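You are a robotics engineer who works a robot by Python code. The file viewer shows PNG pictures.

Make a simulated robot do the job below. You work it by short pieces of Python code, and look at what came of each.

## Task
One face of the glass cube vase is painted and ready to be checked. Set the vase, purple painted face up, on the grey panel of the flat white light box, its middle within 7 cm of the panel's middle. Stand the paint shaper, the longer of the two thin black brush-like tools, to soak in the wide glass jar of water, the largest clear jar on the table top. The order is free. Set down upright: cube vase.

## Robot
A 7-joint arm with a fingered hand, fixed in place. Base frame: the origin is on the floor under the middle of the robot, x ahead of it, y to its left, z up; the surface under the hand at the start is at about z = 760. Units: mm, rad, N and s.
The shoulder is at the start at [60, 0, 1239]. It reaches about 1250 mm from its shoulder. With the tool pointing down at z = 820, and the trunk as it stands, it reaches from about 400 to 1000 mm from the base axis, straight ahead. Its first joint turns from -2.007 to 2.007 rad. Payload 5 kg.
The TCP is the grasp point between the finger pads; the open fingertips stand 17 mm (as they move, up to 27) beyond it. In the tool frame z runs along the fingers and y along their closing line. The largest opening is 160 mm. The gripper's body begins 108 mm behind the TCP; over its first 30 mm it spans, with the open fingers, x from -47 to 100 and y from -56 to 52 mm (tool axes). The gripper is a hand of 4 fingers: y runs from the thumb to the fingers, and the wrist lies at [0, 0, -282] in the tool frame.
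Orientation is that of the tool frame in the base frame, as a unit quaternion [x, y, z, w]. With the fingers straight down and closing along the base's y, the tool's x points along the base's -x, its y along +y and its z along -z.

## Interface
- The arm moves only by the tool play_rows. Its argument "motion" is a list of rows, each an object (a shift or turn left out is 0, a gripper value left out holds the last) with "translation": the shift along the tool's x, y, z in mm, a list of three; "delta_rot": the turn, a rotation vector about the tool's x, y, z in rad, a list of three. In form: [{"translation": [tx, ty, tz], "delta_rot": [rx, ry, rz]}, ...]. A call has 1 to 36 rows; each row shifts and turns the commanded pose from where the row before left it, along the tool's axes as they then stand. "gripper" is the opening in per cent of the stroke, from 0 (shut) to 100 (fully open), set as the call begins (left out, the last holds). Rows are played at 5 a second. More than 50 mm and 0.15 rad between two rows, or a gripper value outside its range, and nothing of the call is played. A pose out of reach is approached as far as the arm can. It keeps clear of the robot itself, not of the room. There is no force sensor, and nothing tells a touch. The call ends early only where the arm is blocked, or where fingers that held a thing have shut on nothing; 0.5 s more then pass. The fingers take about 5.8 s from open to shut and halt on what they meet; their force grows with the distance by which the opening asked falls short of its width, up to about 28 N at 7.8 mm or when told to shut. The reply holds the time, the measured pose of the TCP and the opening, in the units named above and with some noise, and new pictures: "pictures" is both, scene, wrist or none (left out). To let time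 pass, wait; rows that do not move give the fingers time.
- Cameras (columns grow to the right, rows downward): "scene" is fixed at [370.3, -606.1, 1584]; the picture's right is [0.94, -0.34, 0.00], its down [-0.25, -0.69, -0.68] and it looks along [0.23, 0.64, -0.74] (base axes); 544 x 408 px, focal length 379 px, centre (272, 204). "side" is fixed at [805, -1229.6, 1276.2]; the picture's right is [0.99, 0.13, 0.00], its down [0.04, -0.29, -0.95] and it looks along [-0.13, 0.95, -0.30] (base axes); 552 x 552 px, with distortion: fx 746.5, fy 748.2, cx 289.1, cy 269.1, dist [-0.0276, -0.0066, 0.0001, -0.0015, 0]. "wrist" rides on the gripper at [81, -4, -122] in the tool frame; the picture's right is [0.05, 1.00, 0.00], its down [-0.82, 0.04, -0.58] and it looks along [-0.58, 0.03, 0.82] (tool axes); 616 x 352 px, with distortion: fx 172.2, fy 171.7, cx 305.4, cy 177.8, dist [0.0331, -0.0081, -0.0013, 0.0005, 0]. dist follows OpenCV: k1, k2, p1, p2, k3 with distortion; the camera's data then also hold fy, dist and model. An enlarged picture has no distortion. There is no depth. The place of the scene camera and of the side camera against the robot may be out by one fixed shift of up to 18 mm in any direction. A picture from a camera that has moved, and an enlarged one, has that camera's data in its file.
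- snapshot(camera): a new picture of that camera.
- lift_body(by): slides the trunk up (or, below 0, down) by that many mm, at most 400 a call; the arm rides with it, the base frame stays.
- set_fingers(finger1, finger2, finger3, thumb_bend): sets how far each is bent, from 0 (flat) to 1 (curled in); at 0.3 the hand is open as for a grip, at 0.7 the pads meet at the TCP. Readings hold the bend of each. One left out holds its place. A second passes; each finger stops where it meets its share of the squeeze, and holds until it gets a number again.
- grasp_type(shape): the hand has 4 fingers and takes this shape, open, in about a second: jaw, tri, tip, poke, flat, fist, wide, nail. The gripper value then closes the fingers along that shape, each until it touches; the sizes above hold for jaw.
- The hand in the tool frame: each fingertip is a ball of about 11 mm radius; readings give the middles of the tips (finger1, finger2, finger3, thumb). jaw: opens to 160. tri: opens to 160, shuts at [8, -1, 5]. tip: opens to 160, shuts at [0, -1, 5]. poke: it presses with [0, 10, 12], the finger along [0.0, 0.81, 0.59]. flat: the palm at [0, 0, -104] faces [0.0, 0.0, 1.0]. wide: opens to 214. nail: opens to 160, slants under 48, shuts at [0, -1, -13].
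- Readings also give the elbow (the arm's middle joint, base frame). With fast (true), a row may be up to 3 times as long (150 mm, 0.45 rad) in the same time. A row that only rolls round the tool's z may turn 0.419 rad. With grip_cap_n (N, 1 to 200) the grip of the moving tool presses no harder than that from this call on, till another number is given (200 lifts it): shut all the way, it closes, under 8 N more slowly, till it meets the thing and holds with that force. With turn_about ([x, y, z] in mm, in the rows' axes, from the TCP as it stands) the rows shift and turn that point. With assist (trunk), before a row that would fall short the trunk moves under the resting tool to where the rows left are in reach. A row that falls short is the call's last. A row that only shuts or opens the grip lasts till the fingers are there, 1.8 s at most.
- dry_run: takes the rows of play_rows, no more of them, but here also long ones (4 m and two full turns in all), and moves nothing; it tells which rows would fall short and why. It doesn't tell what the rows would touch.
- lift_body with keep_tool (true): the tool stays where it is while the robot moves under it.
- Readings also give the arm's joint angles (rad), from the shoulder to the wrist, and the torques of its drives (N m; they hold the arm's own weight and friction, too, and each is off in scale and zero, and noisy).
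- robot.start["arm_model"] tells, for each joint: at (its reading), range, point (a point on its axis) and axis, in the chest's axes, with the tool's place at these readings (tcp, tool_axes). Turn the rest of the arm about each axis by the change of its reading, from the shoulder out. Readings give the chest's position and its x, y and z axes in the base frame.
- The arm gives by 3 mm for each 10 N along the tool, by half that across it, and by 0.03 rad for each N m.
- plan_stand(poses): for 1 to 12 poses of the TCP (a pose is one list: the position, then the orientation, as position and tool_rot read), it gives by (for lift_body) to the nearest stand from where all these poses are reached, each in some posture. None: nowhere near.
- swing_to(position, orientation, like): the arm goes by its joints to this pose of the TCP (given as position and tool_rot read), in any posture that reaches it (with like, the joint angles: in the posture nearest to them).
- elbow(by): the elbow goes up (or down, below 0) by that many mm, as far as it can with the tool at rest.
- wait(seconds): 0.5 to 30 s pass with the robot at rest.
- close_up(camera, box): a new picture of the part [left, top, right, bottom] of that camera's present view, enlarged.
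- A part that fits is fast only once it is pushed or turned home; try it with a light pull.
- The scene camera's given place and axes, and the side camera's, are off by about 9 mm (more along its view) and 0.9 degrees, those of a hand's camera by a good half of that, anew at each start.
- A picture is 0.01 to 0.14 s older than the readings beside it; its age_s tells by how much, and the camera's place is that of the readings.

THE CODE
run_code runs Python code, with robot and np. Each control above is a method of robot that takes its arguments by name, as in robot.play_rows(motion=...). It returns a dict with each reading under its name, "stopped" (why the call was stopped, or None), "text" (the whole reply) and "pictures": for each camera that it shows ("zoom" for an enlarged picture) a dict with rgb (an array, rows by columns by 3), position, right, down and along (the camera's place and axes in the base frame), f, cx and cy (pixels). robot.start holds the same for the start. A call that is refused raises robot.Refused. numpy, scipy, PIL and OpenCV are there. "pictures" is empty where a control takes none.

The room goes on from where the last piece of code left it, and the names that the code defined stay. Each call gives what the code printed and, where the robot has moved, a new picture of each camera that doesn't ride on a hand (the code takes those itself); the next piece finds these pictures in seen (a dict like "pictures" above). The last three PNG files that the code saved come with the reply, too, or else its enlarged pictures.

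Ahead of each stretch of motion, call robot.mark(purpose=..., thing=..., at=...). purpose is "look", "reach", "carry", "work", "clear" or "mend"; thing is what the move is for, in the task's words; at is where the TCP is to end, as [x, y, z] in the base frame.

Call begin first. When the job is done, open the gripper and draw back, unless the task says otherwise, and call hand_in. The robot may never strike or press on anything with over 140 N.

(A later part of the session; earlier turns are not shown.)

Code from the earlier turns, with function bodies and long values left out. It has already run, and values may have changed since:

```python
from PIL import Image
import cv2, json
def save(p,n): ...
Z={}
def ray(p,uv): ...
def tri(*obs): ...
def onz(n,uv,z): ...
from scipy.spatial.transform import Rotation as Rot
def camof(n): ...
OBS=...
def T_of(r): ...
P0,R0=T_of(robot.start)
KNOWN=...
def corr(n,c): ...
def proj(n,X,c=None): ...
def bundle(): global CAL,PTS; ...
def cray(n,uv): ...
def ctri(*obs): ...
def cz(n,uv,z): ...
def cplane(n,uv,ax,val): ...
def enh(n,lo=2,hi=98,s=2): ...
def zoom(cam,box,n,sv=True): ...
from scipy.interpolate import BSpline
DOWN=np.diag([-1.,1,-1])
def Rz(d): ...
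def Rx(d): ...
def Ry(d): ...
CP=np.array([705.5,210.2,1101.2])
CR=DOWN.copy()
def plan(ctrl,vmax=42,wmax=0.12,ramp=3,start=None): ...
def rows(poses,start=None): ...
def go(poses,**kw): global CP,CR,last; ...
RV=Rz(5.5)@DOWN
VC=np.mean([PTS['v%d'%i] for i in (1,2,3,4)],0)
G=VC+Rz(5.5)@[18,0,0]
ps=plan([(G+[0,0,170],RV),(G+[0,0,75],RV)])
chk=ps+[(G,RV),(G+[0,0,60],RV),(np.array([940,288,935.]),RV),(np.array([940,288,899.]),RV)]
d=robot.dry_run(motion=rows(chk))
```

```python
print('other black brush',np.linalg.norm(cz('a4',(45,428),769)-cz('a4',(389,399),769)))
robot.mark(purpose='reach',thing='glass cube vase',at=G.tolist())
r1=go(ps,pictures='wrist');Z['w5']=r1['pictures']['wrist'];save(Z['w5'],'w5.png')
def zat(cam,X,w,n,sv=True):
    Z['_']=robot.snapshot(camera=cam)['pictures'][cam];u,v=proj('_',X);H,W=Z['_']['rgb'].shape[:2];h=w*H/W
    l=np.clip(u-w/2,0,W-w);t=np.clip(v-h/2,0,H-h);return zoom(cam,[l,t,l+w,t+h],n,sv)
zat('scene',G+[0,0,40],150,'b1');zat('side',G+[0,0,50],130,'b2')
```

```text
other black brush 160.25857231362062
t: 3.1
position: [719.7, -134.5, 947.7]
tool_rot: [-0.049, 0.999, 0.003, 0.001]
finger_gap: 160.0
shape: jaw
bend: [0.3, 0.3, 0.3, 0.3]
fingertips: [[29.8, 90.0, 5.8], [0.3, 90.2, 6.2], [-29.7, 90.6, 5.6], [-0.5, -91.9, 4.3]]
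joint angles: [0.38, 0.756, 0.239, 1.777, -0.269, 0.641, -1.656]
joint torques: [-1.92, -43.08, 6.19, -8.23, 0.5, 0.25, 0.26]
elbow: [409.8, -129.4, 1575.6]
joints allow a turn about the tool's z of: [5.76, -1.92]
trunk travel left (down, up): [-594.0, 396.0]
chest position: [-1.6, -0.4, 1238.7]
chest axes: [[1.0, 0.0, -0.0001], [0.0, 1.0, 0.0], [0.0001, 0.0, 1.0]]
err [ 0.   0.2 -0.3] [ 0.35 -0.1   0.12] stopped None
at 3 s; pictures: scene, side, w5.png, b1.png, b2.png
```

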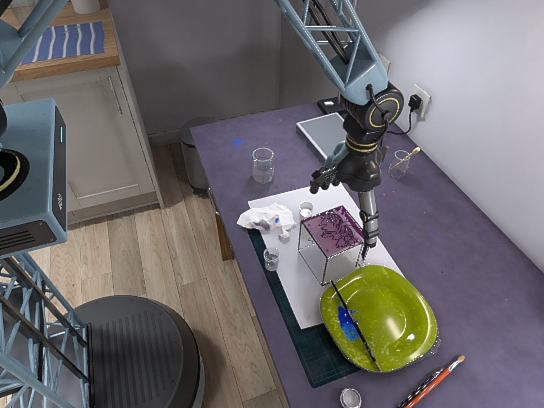

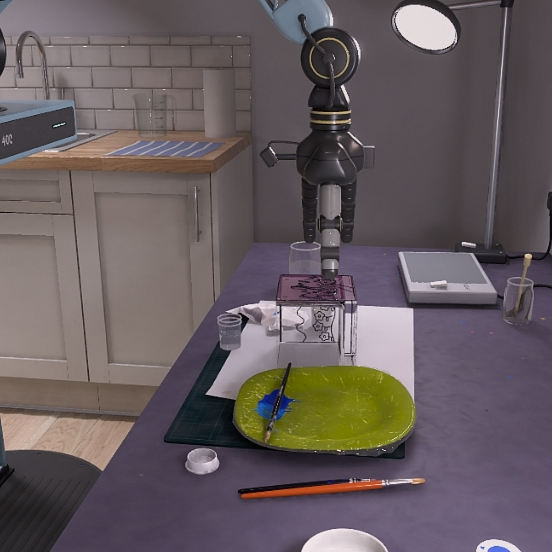

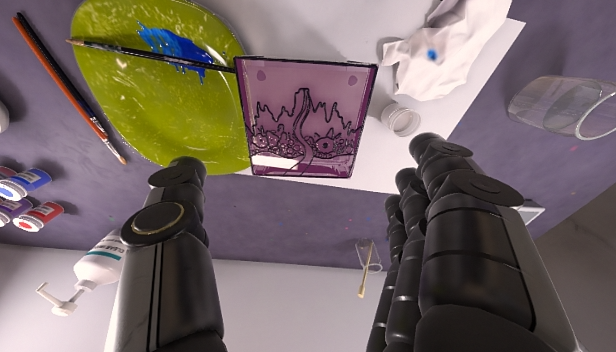

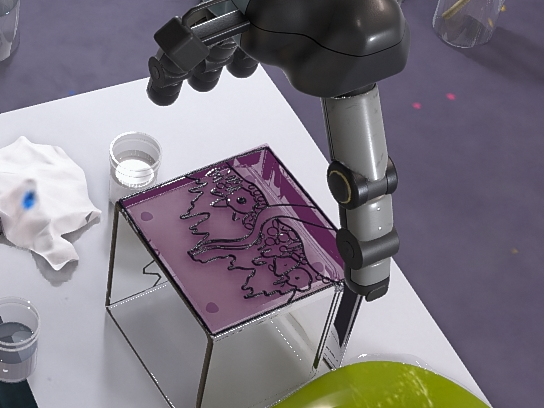

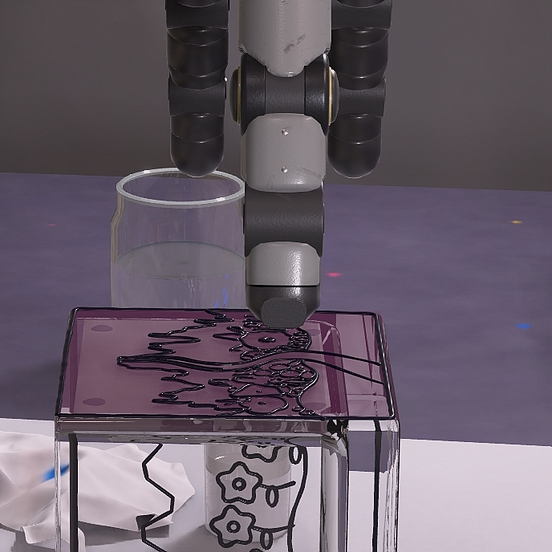

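```python
zoom('wrist',[190,45,430,185],'w6');zoom('wrist',[55,0,245,108],'w7');zoom('wrist',[470,60,616,150],'w8')
P1,R1=T_of(r1)
for k in ['v1','v2','v3','v4','d1','d2']:print(k,proj('w6',PTS[k]).round(1))
print(proj('w7',PTS['s_tip']),proj('w8',PTS['jar']))
for t in [(30,90.5,6),(0,90.5,6),(-30,90.5,6),(0,-92.5,4)]:print(proj('b1',P1+R1@t).round(1),proj('b2',P1+R1@t).round(1))
```

```text
v1 [483.5  55.9]
v2 [410.6 338.5]
v3 [166.1 330.4]
v4 [122.   33.3]
d1 [421.5  91.9]
d2 [190.2  80.4]
[ 59.07523103 140.6005212 ] [568.73320206 218.09840385]
[162.3  93.8] [196. 155.]
[201.7  79.8] [273.9 155.6]
[240.2  66.2] [352.  156.1]
[365.1 280.4] [280.7 300.4]
at 3 s; pictures: w6.png, w7.png, w8.png
```

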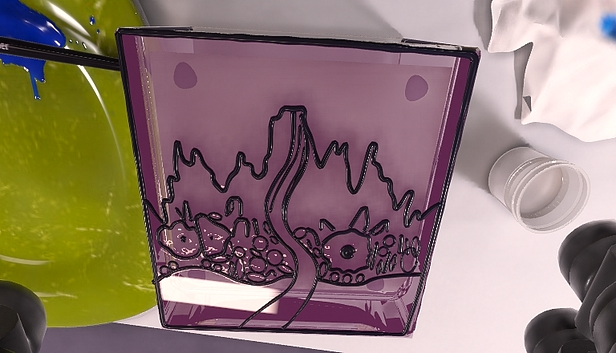

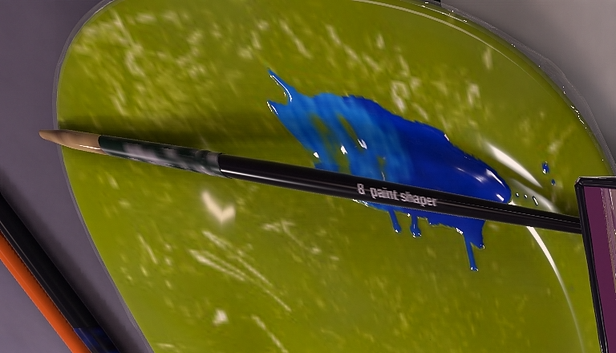

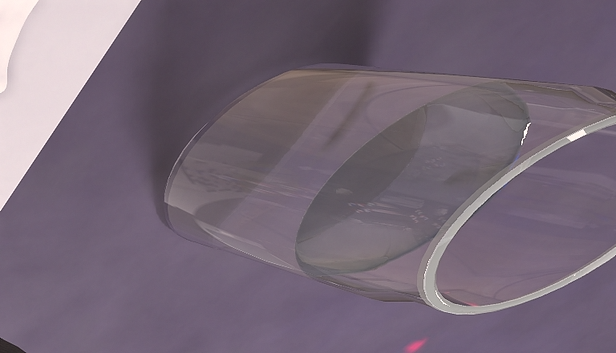

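```python
for k,uv in dict(v1=(479,52),v2=(408,335),v3=(163,328),v4=(117,30),d1=(416,88),d2=(185,76)).items():OBS[k].append(('w6',uv))
OBS['s_tip'].append(('w7',(40,134)))
OBS['q1']=[('a8',(259,152)),('a7',(338,284)),('w7',(474,269))]
OBS['q2']=[('a8',(170,105)),('a7',(189,155)),('w7',(546,168))]
OBS['q3']=[('a8',(263,188)),('a7',(287,323)),('w7',(416,235))]
OBS['q5']=[('a8',(220,262)),('a7',(68,331)),('w7',(269,69))]
for t,n,uv in [((30,90.5,6),'b1',(162,91)),((0,90.5,6),'b1',(202,77)),((-30,90.5,6),'b1',(241,63)),((0,-92.5,4),'b1',(367,280)),((30,90.5,6),'b2',(197,151)),((-30,90.5,6),'b2',(354,152)),((0,-92.5,4),'b2',(282,293))]:KNOWN.append((P1+R1@t,n,uv))
bundle()
```

```text
cost 23.729675182999138 121 table 761.3457249732501 1.2202138579007364
[-2.424 -2.61  -4.898 -0.006  0.008 -0.001  1.34   3.957  1.996 -0.009  0.002  0.003  3.989 -3.433  6.974  0.007 -0.002  0.001 -2.197  3.777 -2.702]
A [709.5 372.7 761.3] [1.2 1.6 1.3] [(0.2, -0.1), (-0.1, 0.0), (-0.9, -1.9)]
B [810.1 299.6 761.3] [1.2 1.5 1.3] [(-0.2, -0.9), (-0.5, -0.1), (0.1, -0.1)]
C [962.7  21.4 761.5] [1.2 1.3 1.3] [(0.0, 0.4), (0.6, -0.2), (0.5, -0.5)]
D [995.6  21.  761.3] [1.3 1.4 1.3] [(0.1, -0.2), (-0.3, 0.2), (-0.0, 0.0)]
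E [951.4  65.9 761.4] [1.2 1.4 1.3] [(0.1, 0.4), (0.4, -0.9), (0.3, -0.4)]
F [1094.4  213.   761.4] [1.9 1.6 1.3] [(0.2, 0.1), (0.3, -0.3)]
G [862.3 126.2 761.4] [1.1 1.3 1.3] [(-0.1, 0.2), (0.5, -0.3), (0.1, -0.1)]
H [597.9 434.7 761.4] [1.3 1.7 1.3] [(0.4, 0.5), (0.2, -0.0)]
I [615.4 377.6 761.3] [1.2 1.6 1.3] [(-0.3, -0.5), (-0.2, 0.0)]
p1 [845.1 401.8 790.3] [1.4 1.9 1.8] [(0.4, -0.1), (-0.1, -0.1), (0.1, -0.4)]
p2 [994.3 413.9 789.2] [1.7 2.  2. ] [(0.2, -0.7), (-0.7, 1.1), (-0.2, -0.1)]
p3 [1009.   203.9  790.4] [1.4 1.5 1.7] [(-0.1, 0.3), (-0.1, -0.2), (0.1, 0.3)]
p4 [859.5 193.3 791.4] [1.2 1.4 1.5] [(-0.1, -0.1), (0.5, 0.1), (-0.2, -0.2)]
v1 [636.9 -81.7 886.1] [0.7 1.2 1.3] [(-0.5, -1.1), (0.3, 3.3), (-0.3, 0.3), (-0.1, -0.1)]
v2 [753.5 -72.2 887.6] [1.  1.2 1.3] [(-1.0, 0.4), (-1.5, -0.1), (0.2, 0.4), (-0.4, 0.6)]
v3 [ 765.5 -190.1  888.9] [1.  1.2 1.3] [(0.1, 0.3), (-2.2, -2.0), (0.7, 0.3), (-0.4, 0.0)]
v4 [ 648.5 -202.1  888.3] [0.7 1.1 1.3] [(0.3, -0.6), (0.8, -0.1), (0.4, -0.0), (-0.4, -0.4)]
d1 [650.5 -99.3 885.4] [0.6 1.1 1. ] [(0.2, -0.3), (0.2, 2.0), (-0.2, -0.1), (0.2, 0.0)]
d2 [ 658.8 -180.5  885.5] [0.6 1.  1.1] [(-0.3, -0.4), (1.8, 1.5), (-0.2, -0.5), (-0.1, 0.2)]
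ob [ 861.9 -460.4  768.5] [1.  1.5 1.4] [(-0.5, 0.6), (-0.8, -0.1), (0.5, 0.6)]
s_end [ 669.5 -206.2  790.4] [0.9 1.4 1.6] [(-0.0, 0.0), (0.1, -0.0)]
s_tip [ 668.8 -434.   790.3] [0.7 1.2 1.3] [(0.7, 1.4), (-0.7, -5.3), (0.7, -0.2)]
jar [643.9 219.1 851. ] [1.2 1.6 2. ] [(-2.0, 0.6), (-5.3, -0.9), (-0.2, 1.7)]
q1 [ 695.6 -290.   770.9] [0.7 1.1 1.4] [(0.5, -0.1), (-1.8, -0.0), (0.2, -0.0)]
q2 [ 651.9 -248.2  784.8] [0.7 1.1 1.3] [(-0.5, 1.0), (1.7, -2.4), (0.1, 0.2)]
q3 [ 685.6 -312.4  771.5] [0.7 1.1 1.3] [(0.0, 0.6), (-1.1, -1.6), (0.2, 0.3)]
q5 [ 636.3 -346.9  782.7] [0.7 1.1 1.3] [(0.5, -1.8), (-1.8, 4.9), (-0.3, -0.2)]
at 3 s; pictures: none, as the robot has not moved
```

```python
G=np.array([719.2,-134.8,872.])
robot.mark(purpose='reach',thing='glass cube vase',at=G.tolist())
go(plan([(G,RV)],vmax=25,ramp=2),gripper=92)
go([(G,RV)],gripper=0,pictures='wrist');save(last['pictures']['wrist'],'w9.png')
zat('scene',G+[0,0,0],150,'b3');zat('side',G+[0,0,-10],150,'b4');
```

```text
t: 4.6
position: [720.5, -133.2, 871.6]
tool_rot: [-0.049, 0.999, 0.002, 0.001]
finger_gap: 146.2
shape: jaw
bend: [0.33, 0.33, 0.33, 0.34]
fingertips: [[30.0, 84.1, 7.3], [-0.6, 83.8, 7.6], [-30.1, 84.1, 7.2], [-0.5, -84.9, 5.9]]
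joint angles: [0.354, 0.873, 0.206, 1.759, -0.302, 0.539, -1.628]
joint torques: [-2.49, -43.17, 5.75, -6.05, 0.43, 0.42, 0.18]
elbow: [445.8, -134.4, 1528.9]
joints allow a turn about the tool's z of: [5.76, -1.92]
trunk travel left (down, up): [-594.0, 396.0]
chest position: [-1.7, -0.3, 1238.7]
chest axes: [[1.0, 0.0, 0.0], [0.0, 1.0, 0.0], [0.0, 0.0, 1.0]]
err [ 1.3  1.6 -0.4] [ 0.23 -0.1   0.12] stopped None
t: 6.7
position: [720.8, -134.5, 873.0]
tool_rot: [-0.049, 0.999, 0.002, 0.002]
finger_gap: 116.9
shape: jaw
bend: [0.41, 0.41, 0.41, 0.41]
fingertips: [[30.0, 68.3, 5.5], [0.2, 68.5, 5.8], [-30.5, 68.9, 5.5], [-0.9, -71.8, 4.3]]
joint angles: [0.354, 0.873, 0.204, 1.759, -0.304, 0.539, -1.628]
joint torques: [-1.52, -44.79, 4.81, -7.64, 0.3, 0.49, 0.36]
elbow: [445.8, -134.4, 1528.9]
joints allow a turn about the tool's z of: [5.76, -1.92]
trunk travel left (down, up): [-594.0, 396.0]
chest position: [-1.5, -0.4, 1238.7]
chest axes: [[1.0, 0.0, -0.0001], [0.0, 1.0, 0.0], [0.0001, 0.0, 1.0]]
err [1.6 0.3 1. ] [ 0.24 -0.22  0.12] stopped None
at 7 s; pictures: scene, side, w9.png, b3.png, b4.png
```

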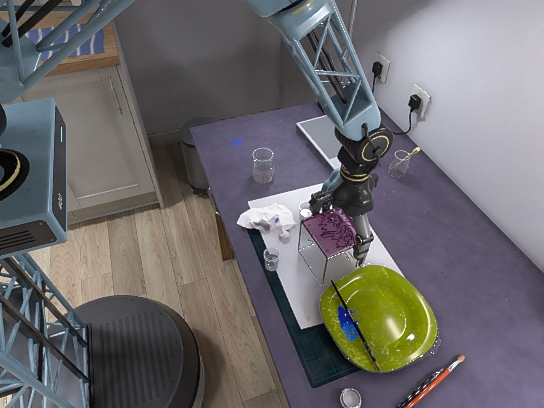

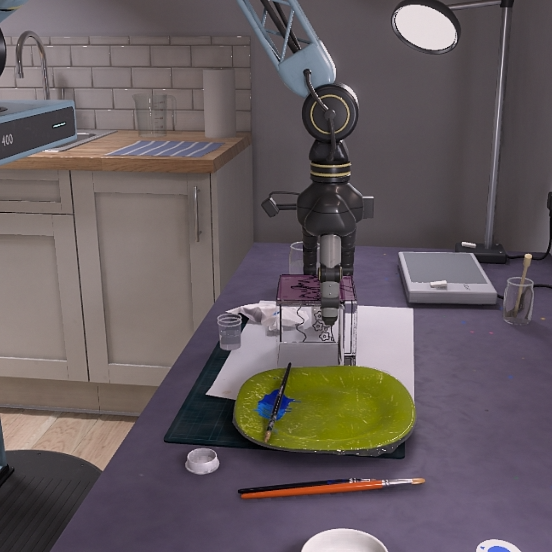

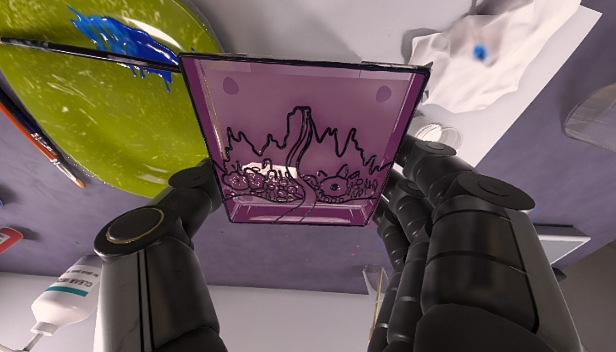

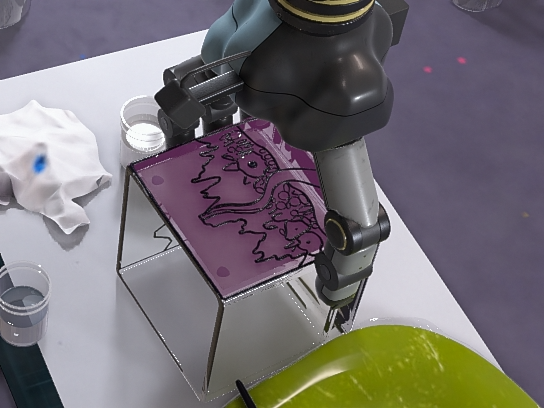

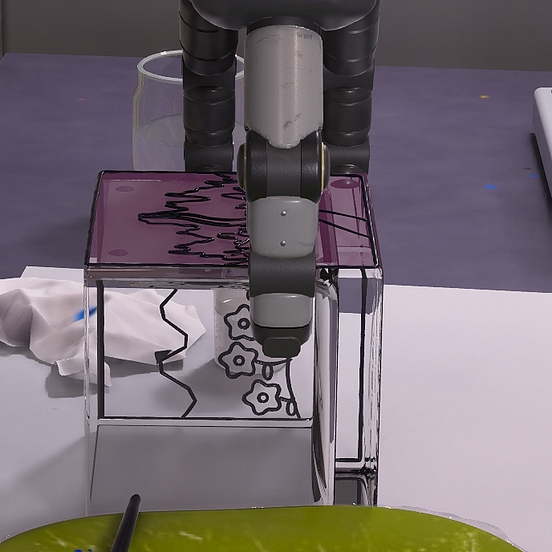

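```python
zoom('wrist',[150,40,470,230],'g0',False);rg=last
PC=np.mean([PTS['p%d'%i] for i in (1,2,3,4)],0);print(PC)
RP=Rz(4.5)@DOWN
D=np.array([PC[0]+16,PC[1]-8,872+PC[2]-765.3]);print(D)
robot.mark(purpose='carry',thing='glass cube vase',at=D.tolist())
go(plan([(G+[0,4,25],RV),(G+[2,10,62],RV)],vmax=16,ramp=3),pictures='wrist');save(last['pictures']['wrist'],'w9.png')
zoom('wrist',[150,40,470,230],'g1',False)
Image.fromarray(np.vstack([Z['g0']['rgb'],Z['g1']['rgb']]).astype('uint8')).save('g.png')
zat('side',CP+[0,0,-40],170,'b4');
```

```text
[926.97711903 303.22731329 790.33973244]
[942.97711903 295.22731329 897.03973244]
t: 8.5
position: [720.6, -122.2, 932.4]
tool_rot: [-0.049, 0.999, 0.003, 0.001]
finger_gap: 116.4
shape: jaw
bend: [0.41, 0.41, 0.41, 0.41]
fingertips: [[30.0, 68.3, 5.5], [0.2, 68.5, 5.8], [-30.5, 68.9, 5.5], [-0.9, -71.8, 4.3]]
joint angles: [0.349, 0.773, 0.216, 1.782, -0.258, 0.613, -1.648]
joint torques: [-2.18, -51.68, 6.66, -11.32, 0.48, 0.49, 0.27]
elbow: [419.7, -121.5, 1567.1]
joints allow a turn about the tool's z of: [5.76, -1.92]
trunk travel left (down, up): [-594.0, 396.0]
chest position: [0.7, 0.5, 1239.9]
chest axes: [[1.0, 0.0, -0.0006], [0.0, 1.0, 0.0001], [0.0006, -0.0001, 1.0]]
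err [-0.6  2.6 -1.6] [ 0.35 -0.1   0.12] stopped None
at 8 s; pictures: scene, side, w9.png, g.png, b4.png
```

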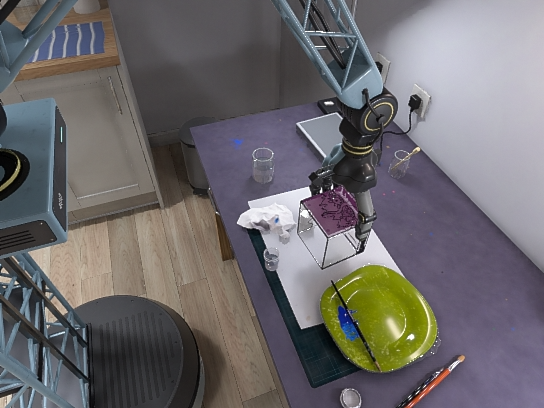

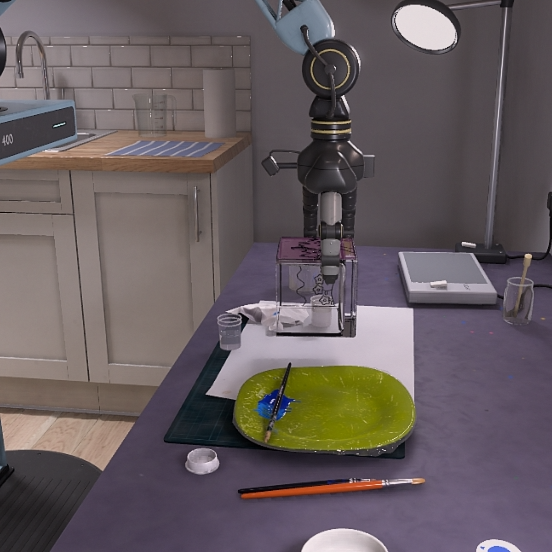

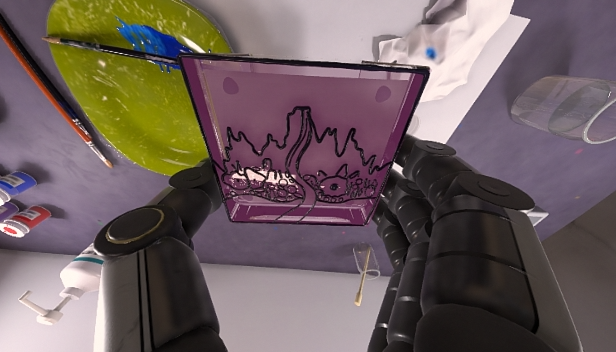

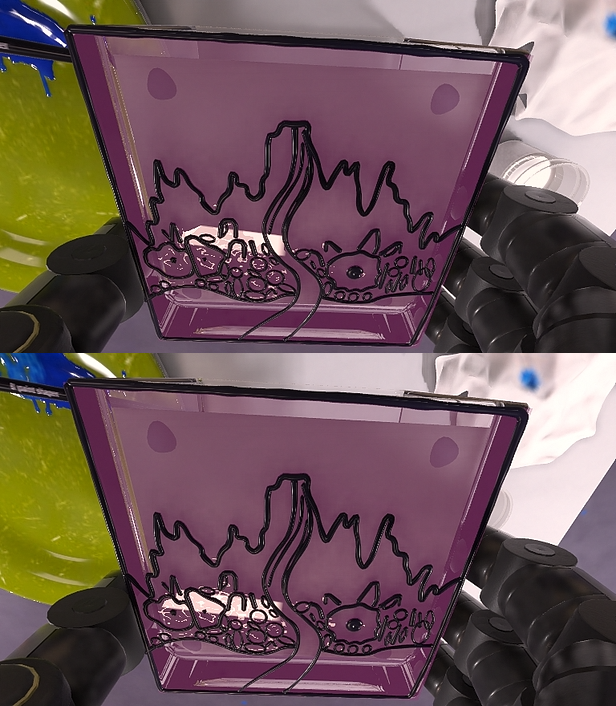

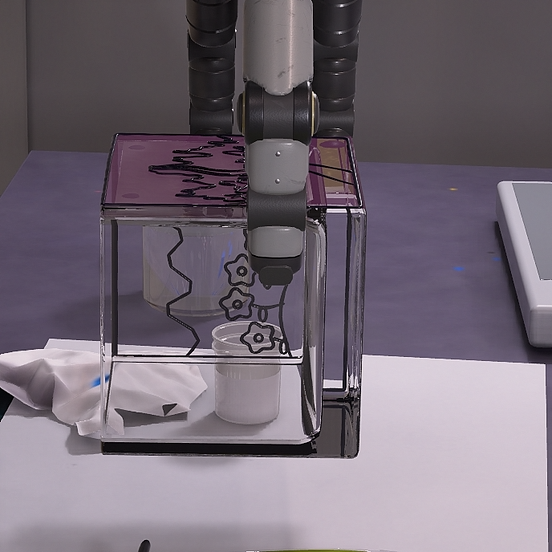

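```python
D=np.array([943,289,897.])
robot.mark(purpose='carry',thing='glass cube vase',at=D.tolist())
ps=plan([(np.array([760,-75,948.]),RV),(np.array([900,170,948.]),RP),(D+[0,0,38],RP),(D+[0,0,14],RP)],vmax=36,ramp=4)
print(robot.dry_run(motion=rows(ps))['text'],len(ps))
go(ps,pictures='wrist');save(last['pictures']['wrist'],'w9.png')
zat('side',CP+[0,0,-50],130,'b4');zat('scene',CP+[0,0,-60],130,'b3');
```

```text
every row is in reach
fingertips at the last pose, as now bent (base frame): [[908.0, 356.0, 905.0], [938.0, 358.0, 905.0], [968.0, 361.0, 905.0], [949.0, 218.0, 907.0]] 18
t: 13.4
position: [943.5, 289.1, 911.6]
tool_rot: [-0.038, 0.999, 0.001, 0.0]
finger_gap: 116.4
shape: jaw
bend: [0.41, 0.41, 0.41, 0.41]
fingertips: [[30.0, 68.3, 5.5], [0.2, 68.5, 5.8], [-30.5, 68.9, 5.5], [-0.9, -71.8, 4.3]]
joint angles: [-0.241, 1.283, 0.225, 0.717, -0.236, 1.155, -1.246]
joint torques: [-2.04, -70.15, 6.33, -18.58, 0.41, 0.22, 0.31]
elbow: [533.9, 126.1, 1339.8]
joints allow a turn about the tool's z of: [4.538, -1.92]
trunk travel left (down, up): [-594.0, 396.0]
chest position: [0.6, 1.2, 1239.7]
chest axes: [[1.0, 0.0, -0.0009], [0.0, 1.0, -0.0005], [0.0009, 0.0005, 1.0]]
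err [0.5 0.1 0.6] [ 0.11  0.   -0.14] stopped None
at 13 s; pictures: scene, side, w9.png, b4.png, b3.png
```

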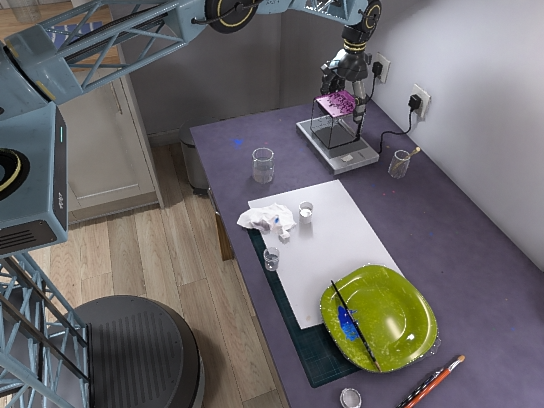

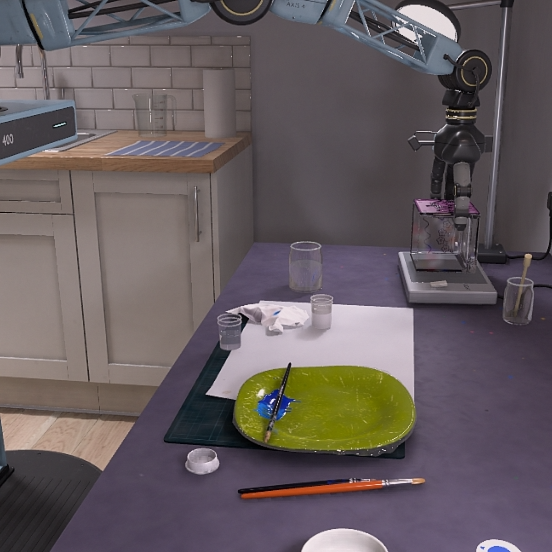

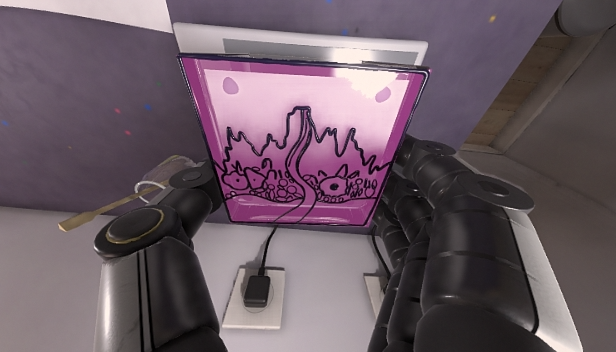

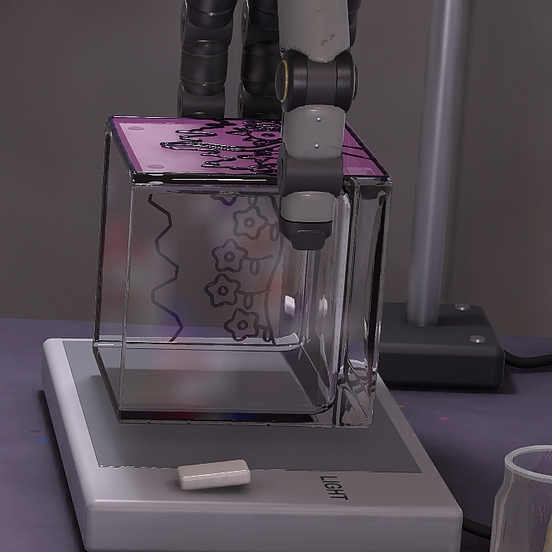

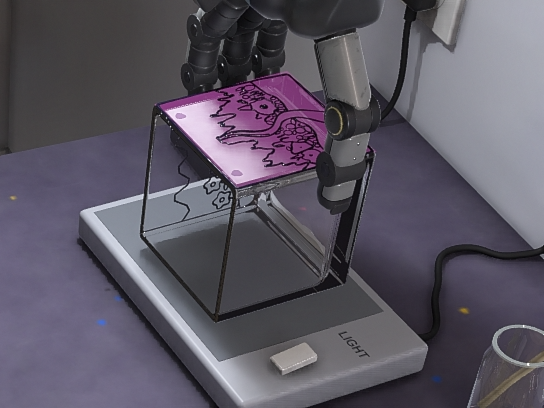

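```python
print(ctri(('b3',(217,321)),('b4',(119,422))),ctri(('b3',(345,283)),('b4',(372,427))),ctri(('b3',(237,173)),('b4',(156,166))),ctri(('b3',(181,116)),('b4',(136,128))))
```

```text
(array([869.4, 222.1, 804.7]), [0.9, 0.9]) (array([987.7, 232.8, 802.8]), [0.1, 0.1]) (array([880.4, 241.9, 924.5]), [0.4, 0.4]) (array([873.8, 322.8, 924.5]), [0.3, 0.3])
at 13 s; pictures: none, as the robot has not moved
```

```python
D=np.array([943,289,895.5])
robot.mark(purpose='carry',thing='glass cube vase',at=D.tolist())
go([(D+[0,0,h],RP) for h in (11,6.5,3.5,1.5,0)],pictures='wrist');save(last['pictures']['wrist'],'w9.png')
zat('side',CP+[0,0,-35],130,'b4');zat('scene',CP+[0,0,-45],130,'b3');
```

```text
t: 14.6
position: [944.4, 291.6, 900.0]
tool_rot: [-0.038, 0.999, 0.0, 0.001]
finger_gap: 116.4
shape: jaw
bend: [0.41, 0.41, 0.41, 0.41]
fingertips: [[30.0, 68.3, 5.5], [0.2, 68.5, 5.8], [-30.5, 68.9, 5.5], [-0.9, -71.8, 4.3]]
joint angles: [-0.243, 1.302, 0.223, 0.709, -0.237, 1.147, -1.246]
joint torques: [-0.51, -63.24, 6.48, -15.53, 0.31, 0.02, 0.35]
elbow: [537.2, 126.9, 1331.8]
joints allow a turn about the tool's z of: [4.538, -1.92]
trunk travel left (down, up): [-594.0, 396.0]
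chest position: [0.1, 1.0, 1239.9]
chest axes: [[1.0, 0.0, -0.0004], [0.0, 1.0, -0.0003], [0.0004, 0.0003, 1.0]]
err [1.4 2.6 4.5] [ 0.   -0.11 -0.14] stopped None
at 15 s; pictures: scene, side, w9.png, b4.png, b3.png
```

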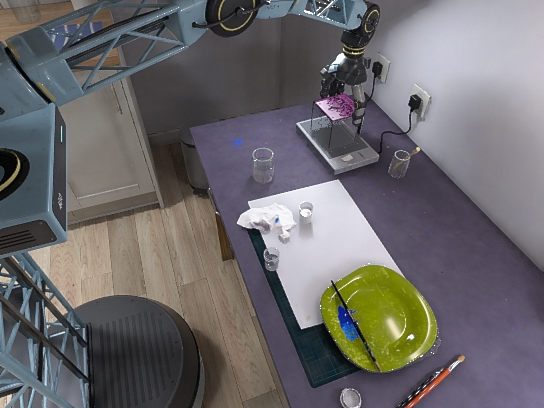

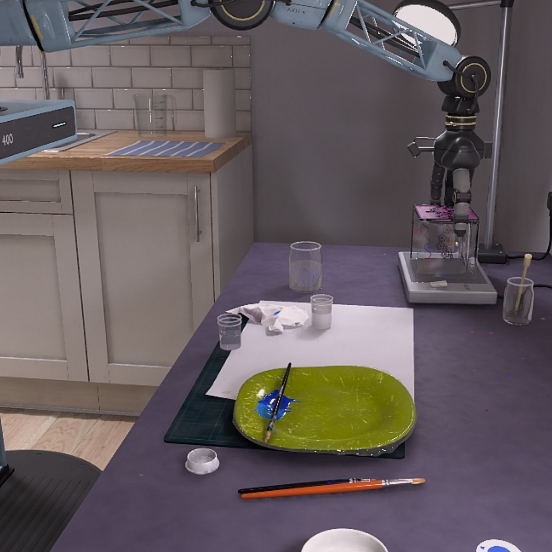

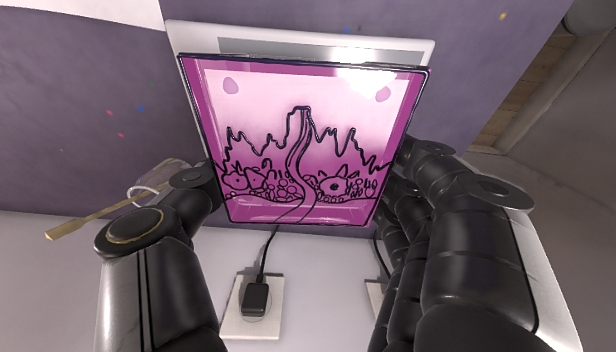

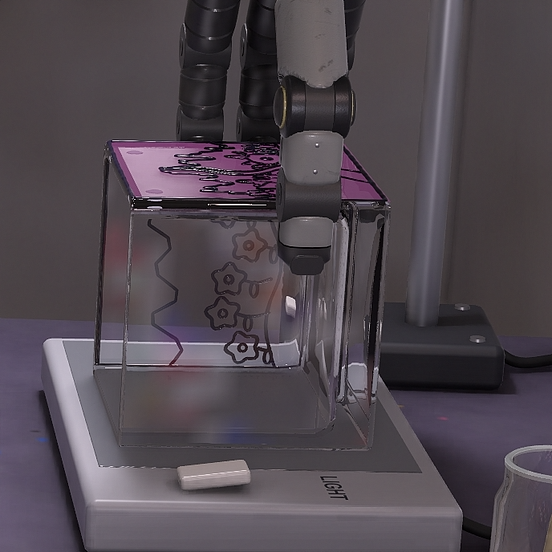

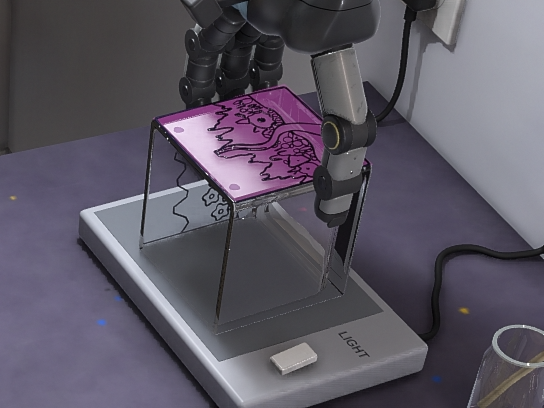

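```python
zat('scene',[670,-310,785],140,'c1');zat('side',[670,-320,785],95,'c2');zat('side',[644,219,805],92,'c3')
for k in ['s_end','s_tip','q1','q2','q3','q5']:print(k,proj('c1',PTS[k]).round(1),proj('c2',PTS[k]).round(1))
for uv in [(100,145),(220,166),(350,189),(450,205),(575,226)]: print([cz('w7',uv,z) for z in (790,793)])
```

```text
s_end [192.   51.5] [338.2  50.5]
s_tip [385.5 411.3] [194.2 508.2]
q1 [290.  170.9] [400.5 275.7]
q2 [195.7 122.7] [247.3 137.5]
q3 [293.7 209.3] [347.5 315.2]
q5 [249.2 284.3] [116.2 330.5]
[array([ 669.3, -414. ,  790. ]), array([ 668.9, -411. ,  793. ])]
[array([ 669.6, -371.5,  790. ]), array([ 669.2, -369. ,  793. ])]
[array([ 670. , -323.8,  790. ]), array([ 669.6, -321.9,  793. ])]
[array([ 669.7, -285.8,  790. ]), array([ 669.4, -284.2,  793. ])]
[array([ 669.7, -236.8,  790. ]), array([ 669.4, -235.8,  793. ])]
at 15 s; pictures: c1.png, c2.png, c3.png
```

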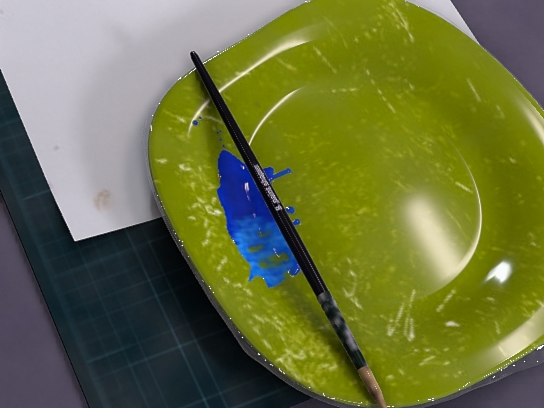

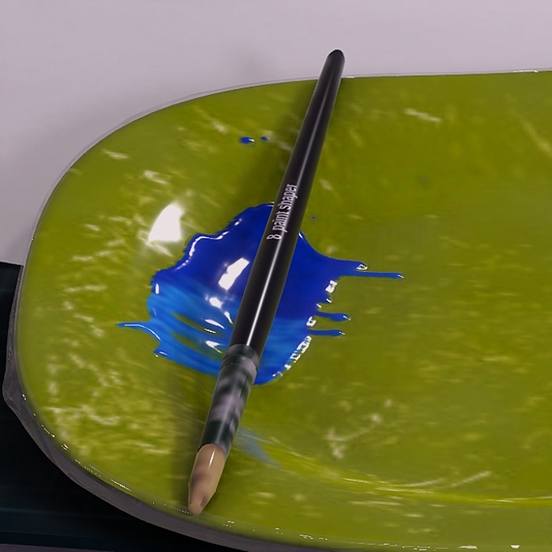

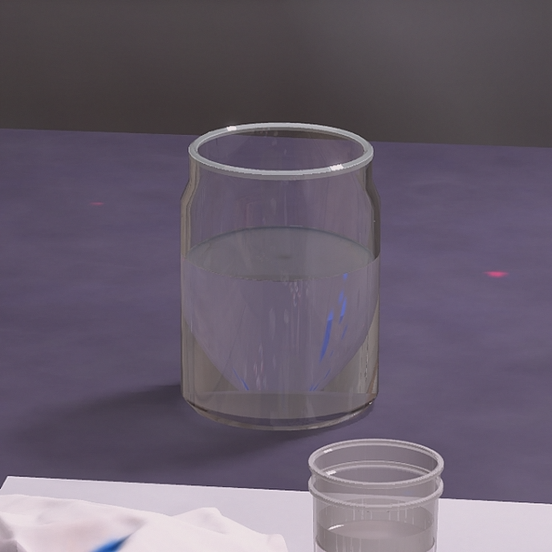

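```python
zat('scene',[672,-285,778],92,'c4')
def ortho(n,X):
    o,Rc=corr(n,CAL);p=Z[n];q=(X-o)@Rc
    return cv2.remap(np.asarray(p['rgb']).astype('float32'),(p['f']*q[...,0]/q[...,2]+p['cx']-.5).astype('float32'),(p['f']*q[...,1]/q[...,2]+p['cy']-.5).astype('float32'),cv2.INTER_CUBIC)
xs=np.arange(620,730,.33);ys=np.arange(-215,-360,-.33);XX,YY=np.meshgrid(xs,ys)
out=[]
for n in ['c4','w7','c2']:
    row=[]
    for z in (771,776,781,785):
        im=np.clip(ortho(n,np.dstack([XX,YY,XX*0+z]))*1.3,0,255).astype('uint8').copy()
        for x in range(630,730,20):
            for y in range(-220,-360,-20):cv2.circle(im,(int((x-620)/.33),int((-215-y)/.33)),1,(255,0,0),-1)
        row.append(im)
    out.append(np.hstack(row))
Image.fromarray(np.vstack(out)).save('o.png')
zs=np.arange(764,792,.5);S=[]
def bp(n,z):
    a=ortho(n,np.dstack([XX,YY,XX*0+z]))[...,:].mean(2);return cv2.GaussianBlur(a,(0,0),1.5)-cv2.GaussianBlur(a,(0,0),7)
for z in zs:
    a,b=bp('c4',z),bp('w7',z);g=lambda m:cv2.GaussianBlur(m,(0,0),11)
    S.append(g(a*b)/np.sqrt(g(a*a)*g(b*b)+1e-6))
S=np.array(S);print('     ',list(range(635,720,8)))
for y in range(-235,-335,-10):
    print(y,' '.join('%5.1f(%.1f)'%(zs[S[:,int((-215-y)/.33),int((x-620)/.33)].argmax()],S[:,int((-215-y)/.33),int((x-620)/.33)].max()) for x in range(635,720,8)))
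```

```text
[635, 643, 651, 659, 667, 675, 683, 691, 699, 707, 715]
-235 790.5(0.5) 786.0(0.7) 764.0(0.3) 782.0(0.2) 790.5(0.5) 790.0(0.6) 791.0(0.5) 784.0(0.4) 785.0(0.4) 787.5(0.3) 774.0(0.1)
-245 786.5(0.9) 786.0(0.8) 785.0(0.3) 768.0(0.4) 790.5(0.4) 789.5(0.4) 791.5(0.0) 765.0(0.2) 766.5(0.4) 768.0(0.6) 769.5(0.6)
-255 785.5(0.9) 771.5(0.4) 791.0(0.0) 765.5(0.2) 790.0(0.6) 790.0(0.5) 782.0(0.1) 764.0(0.5) 765.0(0.7) 767.0(0.8) 768.5(0.8)
-265 785.5(0.9) 791.5(0.2) 791.5(0.3) 769.5(0.3) 789.5(0.6) 790.0(0.5) 791.5(0.0) 785.0(0.1) 764.0(0.7) 771.0(0.7) 771.0(0.8)
-275 785.0(0.9) 783.5(0.5) 791.5(0.3) 789.5(0.2) 789.0(0.7) 787.5(0.4) 785.5(0.2) 771.5(0.5) 771.0(0.9) 771.0(1.0) 771.0(1.0)
-285 784.5(0.8) 780.5(0.6) 780.0(0.3) 790.0(0.4) 791.5(0.6) 776.5(0.4) 775.0(0.1) 771.5(0.6) 771.0(0.6) 771.0(1.0) 771.0(1.0)
-295 783.5(0.6) 781.0(0.8) 780.0(0.6) 791.5(0.2) 791.5(0.7) 791.5(0.5) 790.5(0.2) 790.0(0.6) 771.0(0.7) 771.0(1.0) 771.0(1.0)
-305 782.5(0.6) 781.0(0.8) 775.5(0.3) 791.5(0.4) 791.5(0.6) 791.5(0.4) 790.0(0.2) 771.5(0.8) 771.5(1.0) 771.0(1.0) 771.0(1.0)
-315 784.5(0.6) 780.5(0.6) 776.0(0.4) 773.0(0.4) 789.5(0.5) 767.0(0.6) 791.5(0.1) 771.5(0.4) 771.5(1.0) 771.5(1.0) 771.0(1.0)
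-325 784.5(0.5) 781.0(0.8) 776.0(0.4) 766.5(0.3) 789.5(0.6) 766.5(0.7) 791.5(0.4) 771.0(0.5) 771.5(0.9) 771.5(1.0) 771.5(1.0)
at 15 s; pictures: c4.png, o.png
```

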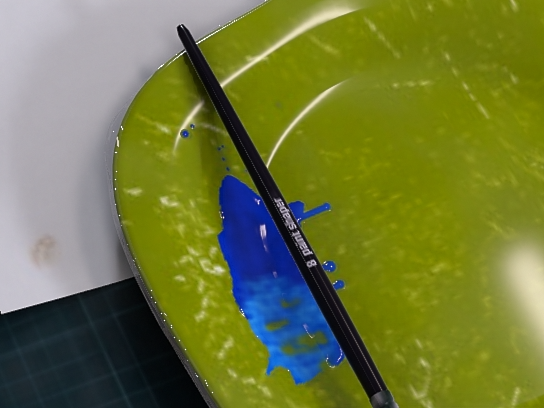

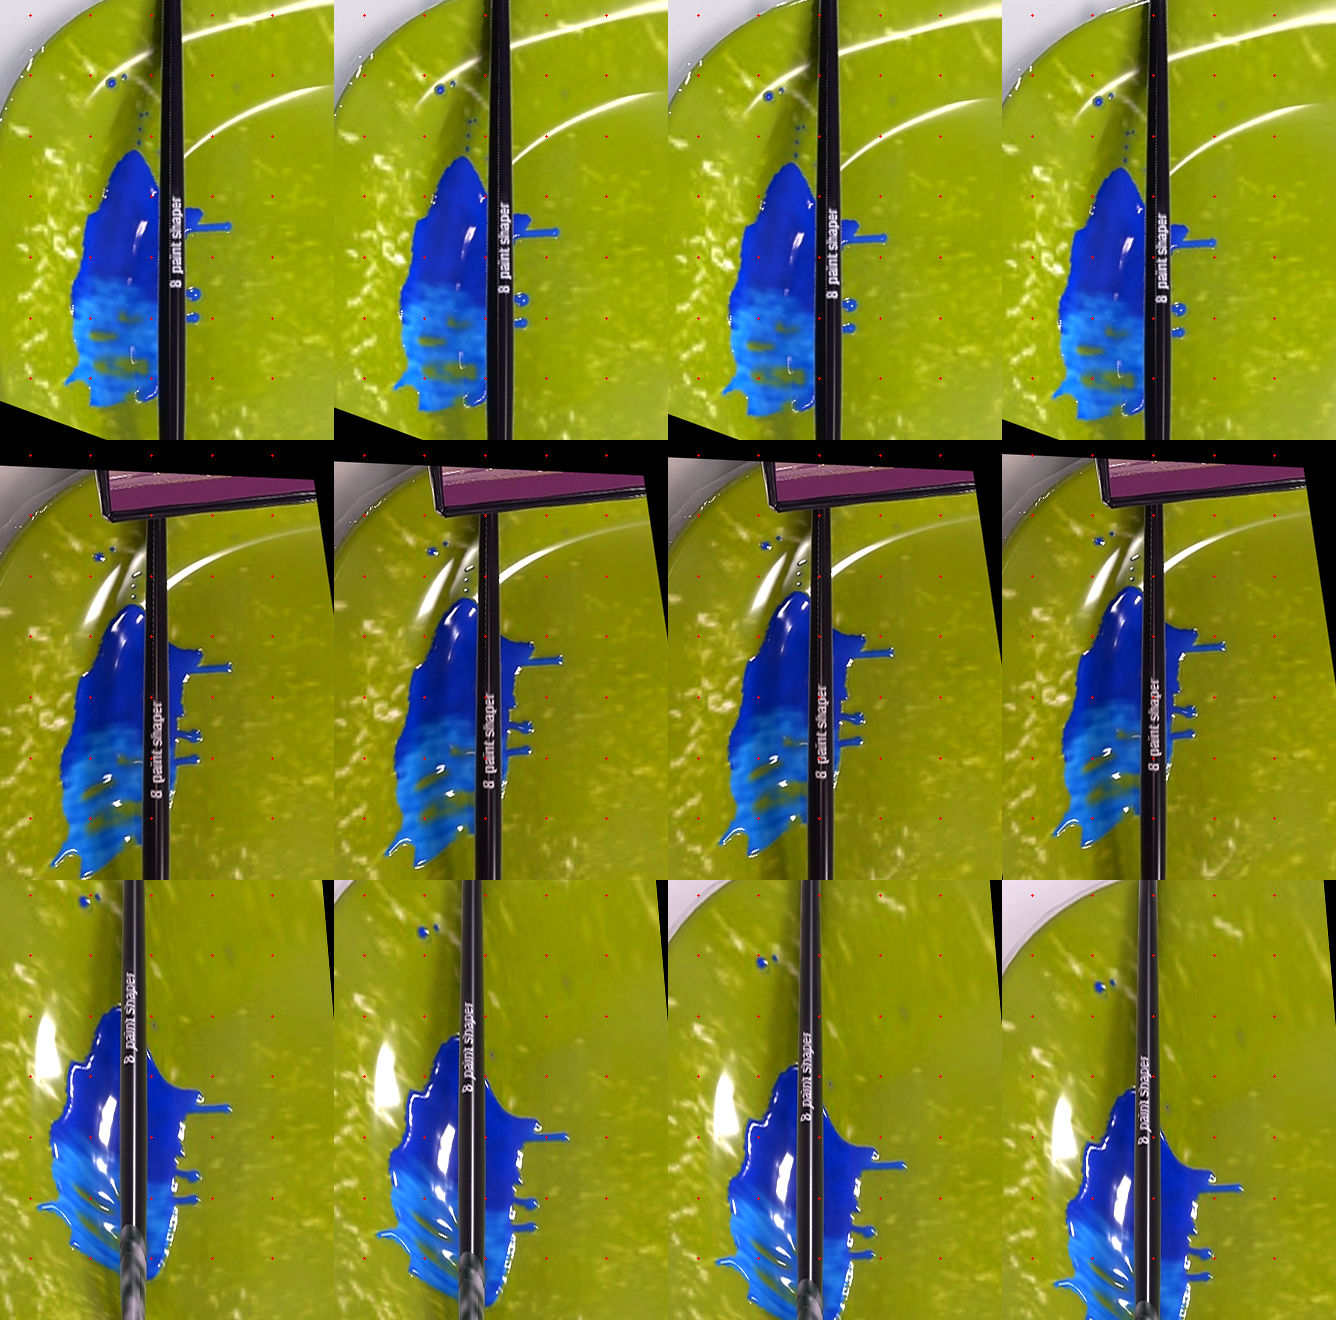

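```python
RS=Ry(12)@Rz(-90)@DOWN;print(RS.round(2))
AX=np.array([669.5,-285,790.3]);GS=AX+[0,0,1]-RS@[0,-0.7,5];print(GS)
JAR=np.array([644.5,219,851.])
def jarpose(h,lean,off,ztip,tip=np.array([-149,-0.7,6.])):
    R=Rz(h-90)@Rx(90-lean)@Rz(-90)@DOWN
    t=np.r_[JAR[:2]+off*np.array([np.cos(np.radians(h)),np.sin(np.radians(h))]),ztip]
    return t-R@tip,R
up=plan([(D+[0,0,58],RP)],vmax=25,ramp=2)
trav=plan([(np.array([900,180,975.]),Rz(-8)@RP),(GS-RS[:,2]*170,RS),(GS-RS[:,2]*45,RS)],start=up[-1],vmax=40,ramp=4)
print(len(up),len(trav))
AM=robot.start['arm_model']
def fk(q):
    R=np.eye(3);t=np.zeros(3);pts=[]
    for i in range(7):
        a=np.array(AM['axis'][i]);p=np.array(AM['point'][i]);pts.append(R@p+t);r=Rot.from_rotvec(a/np.linalg.norm(a)*(q[i]-AM['at'][i])).as_matrix()
        t=R@(p-r@p)+t;R=R@r
    return R@AM['tcp']+t+[0,0,1239],R@np.array(AM['tool_axes']).T,np.array(pts)+[0,0,1239]
def ik(q,p,R):
    q=np.array(q,float)
    def e(q):a,b,_=fk(q);return np.r_[(p-a)/300,Rot.from_matrix(R@b.T).as_rotvec()]
    for _ in range(8):
        e0=e(q);J=np.array([(e(q+1e-5*np.eye(7)[i])-e0)/1e-5 for i in range(7)]).T;q-=np.linalg.pinv(J)@e0
    return q
q=last['joint angles']
for p,R in up+trav+[(GS,RS)]:q=ik(q,p,R)
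print(q.round(2))
for h in (110,90,70,50):
    A=jarpose(h,24,0,880);B=jarpose(h,24,-20,767)
    c=plan([(GS+[0,0,150],RS),(A[0]+[0,-60,40],A[1]),A],start=(GS,RS))
    qq=q;Qs=[]
    for p,R in c+[B]:qq=ik(qq,p,R);Qs.append(qq)
    print(h,len(c),qq.round(2),np.abs(np.diff(Qs,axis=0)).sum(0).round(2),fk(qq)[2][[3,5]].round().tolist())
    print(robot.dry_run(motion=rows(up[-1:]+trav[2::3]+[(GS,RS)]+c+[B]))['text'][:200])
```

```text
[[-0.    0.98 -0.21]
 [ 1.    0.    0.  ]
 [ 0.   -0.21 -0.98]]
[ 671.22426177 -285.          796.04519982]
5 22
[ 0.29  1.07 -0.16  1.55  0.1   0.73 -0.46]
110 19 [ 0.33  1.15  0.47  1.71  0.74  1.01 -0.99] [0.22 0.7  0.74 0.37 0.73 0.5  0.53] [[512.0, -137.0, 1406.0], [721.0, 10.0, 1020.0]]
every row is in reach
fingertips at the last pose, as now bent (base frame): [[692.0, 293.0, 931.0], [697.0, 281.0, 904.0], [701.0, 270.0, 876.0], [565.0, 231.0, 904.0]]
90 19 [ 0.48  1.15  0.57  1.91  1.07  0.71 -1.17] [0.28 0.77 0.87 0.53 1.03 0.45 0.71] [[488.0, -196.0, 1410.0], [645.0, -3.0, 1020.0]]
every row is in reach
fingertips at the last pose, as now bent (base frame): [[714.0, 272.0, 930.0], [714.0, 260.0, 903.0], [714.0, 248.0, 875.0], [573.0, 258.0, 904.0]]
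70 19 [ 0.62  1.21  0.72  2.1   1.74  0.5  -1.74] [0.48 0.9  1.14 0.68 1.64 0.58 1.27] [[466.0, -255.0, 1386.0], [569.0, 10.0, 1020.0]]
every row is in reach
fingertips at the last pose, as now bent (base frame): [[728.0, 245.0, 931.0], [724.0, 234.0, 903.0], [720.0, 222.0, 876.0], [591.0, 280.0, 904.0]]
50 19 [ 0.47  1.14  0.6   2.24  2.44  0.82 -2.13] [0.97 0.93 1.32 0.82 2.5  1.14 1.67] [[488.0, -191.0, 1416.0], [502.0, 48.0, 1020.0]]
every row is in reach
fingertips at the last pose, as now bent (base frame): [[732.0, 215.0, 930.0], [724.0, 206.0, 903.0], [717.0, 196.0, 876.0], [615.0, 295.0, 904.0]]
at 15 s; pictures: scene, side
```

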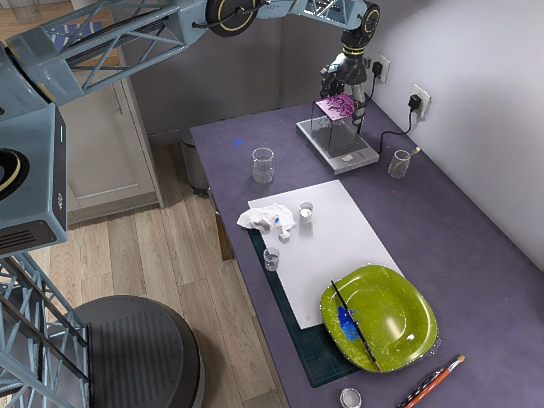

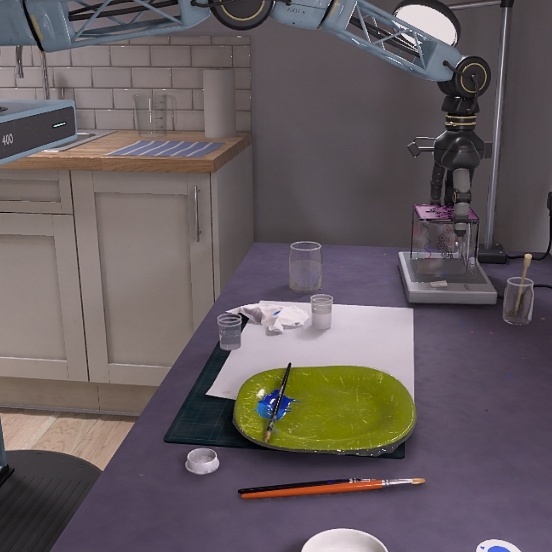

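```python
robot.mark(purpose='clear',thing='glass cube vase',at=(D+[0,0,58]).tolist())
go([(D,RP)],gripper=90)
assert last['finger_gap']>135
go(up)
assert last['stopped'] is None
robot.mark(purpose='reach',thing='paint shaper',at=GS.tolist())
r2=go(trav,gripper=14,pictures='wrist');Z['w10']=r2['pictures']['wrist'];save(Z['w10'],'w10.png')
zat('scene',[670,-300,805],110,'d1');zat('side',[670,-290,805],92,'d2');
```

```text
t: 17.0
position: [943.4, 289.9, 894.8]
tool_rot: [-0.038, 0.999, 0.001, 0.001]
finger_gap: 143.8
shape: jaw
bend: [0.34, 0.34, 0.34, 0.34]
fingertips: [[29.4, 82.2, 5.3], [-0.3, 82.5, 6.2], [-30.2, 83.0, 7.0], [0.0, -85.7, 4.3]]
joint angles: [-0.244, 1.311, 0.223, 0.7, -0.237, 1.145, -1.246]
joint torques: [-1.6, -58.19, 4.63, -11.99, 0.53, 0.23, 0.36]
elbow: [537.6, 129.1, 1327.4]
joints allow a turn about the tool's z of: [4.538, -1.92]
trunk travel left (down, up): [-594.0, 396.0]
chest position: [0.9, 0.4, 1239.5]
chest axes: [[1.0, 0.0, -0.0003], [0.0, 1.0, -0.0003], [0.0003, 0.0003, 1.0]]
err [ 0.4  0.9 -0.7] [ 0.12 -0.11 -0.14] stopped None
t: 18.3
position: [943.1, 288.6, 954.8]
tool_rot: [-0.039, 0.999, 0.001, 0.003]
finger_gap: 143.8
shape: jaw
bend: [0.34, 0.34, 0.34, 0.34]
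fingertips: [[29.4, 82.2, 5.3], [-0.3, 82.5, 6.2], [-30.2, 83.0, 7.0], [0.0, -85.7, 4.3]]
joint angles: [-0.239, 1.236, 0.229, 0.721, -0.23, 1.197, -1.248]
joint torques: [-2.0, -57.48, 6.67, -13.12, 0.62, 0.49, 0.28]
elbow: [529.2, 125.9, 1363.4]
joints allow a turn about the tool's z of: [4.538, -1.92]
trunk travel left (down, up): [-594.0, 396.0]
chest position: [0.7, 0.2, 1239.5]
chest axes: [[1.0, 0.0, 0.0], [0.0, 1.0, -0.0002], [0.0, 0.0002, 1.0]]
err [ 0.1 -0.4  1.3] [ 0.13 -0.34 -0.03] stopped None
t: 23.0
position: [682.4, -283.3, 838.3]
tool_rot: [0.701, 0.705, -0.076, -0.075]
finger_gap: 22.4
shape: jaw
bend: [0.65, 0.64, 0.65, 0.65]
fingertips: [[29.6, 21.0, 5.8], [-0.3, 22.0, 6.6], [-30.5, 20.6, 6.0], [-0.5, -24.1, 4.1]]
joint angles: [0.278, 1.011, -0.173, 1.545, 0.093, 0.794, -0.459]
joint torques: [-1.85, -49.63, 0.03, -6.25, 0.3, 0.7, 0.24]
elbow: [485.7, -129.5, 1466.5]
joints allow a turn about the tool's z of: [4.189, -3.316]
trunk travel left (down, up): [-594.0, 396.0]
chest position: [0.8, -0.0, 1239.1]
chest axes: [[1.0, 0.0, -0.0002], [0.0, 1.0, 0.0], [0.0002, 0.0, 1.0]]
err [ 1.8  1.7 -1.8] [-0.05  0.26  0.33] stopped None
at 23 s; pictures: scene, side, w10.png, d1.png, d2.png
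```

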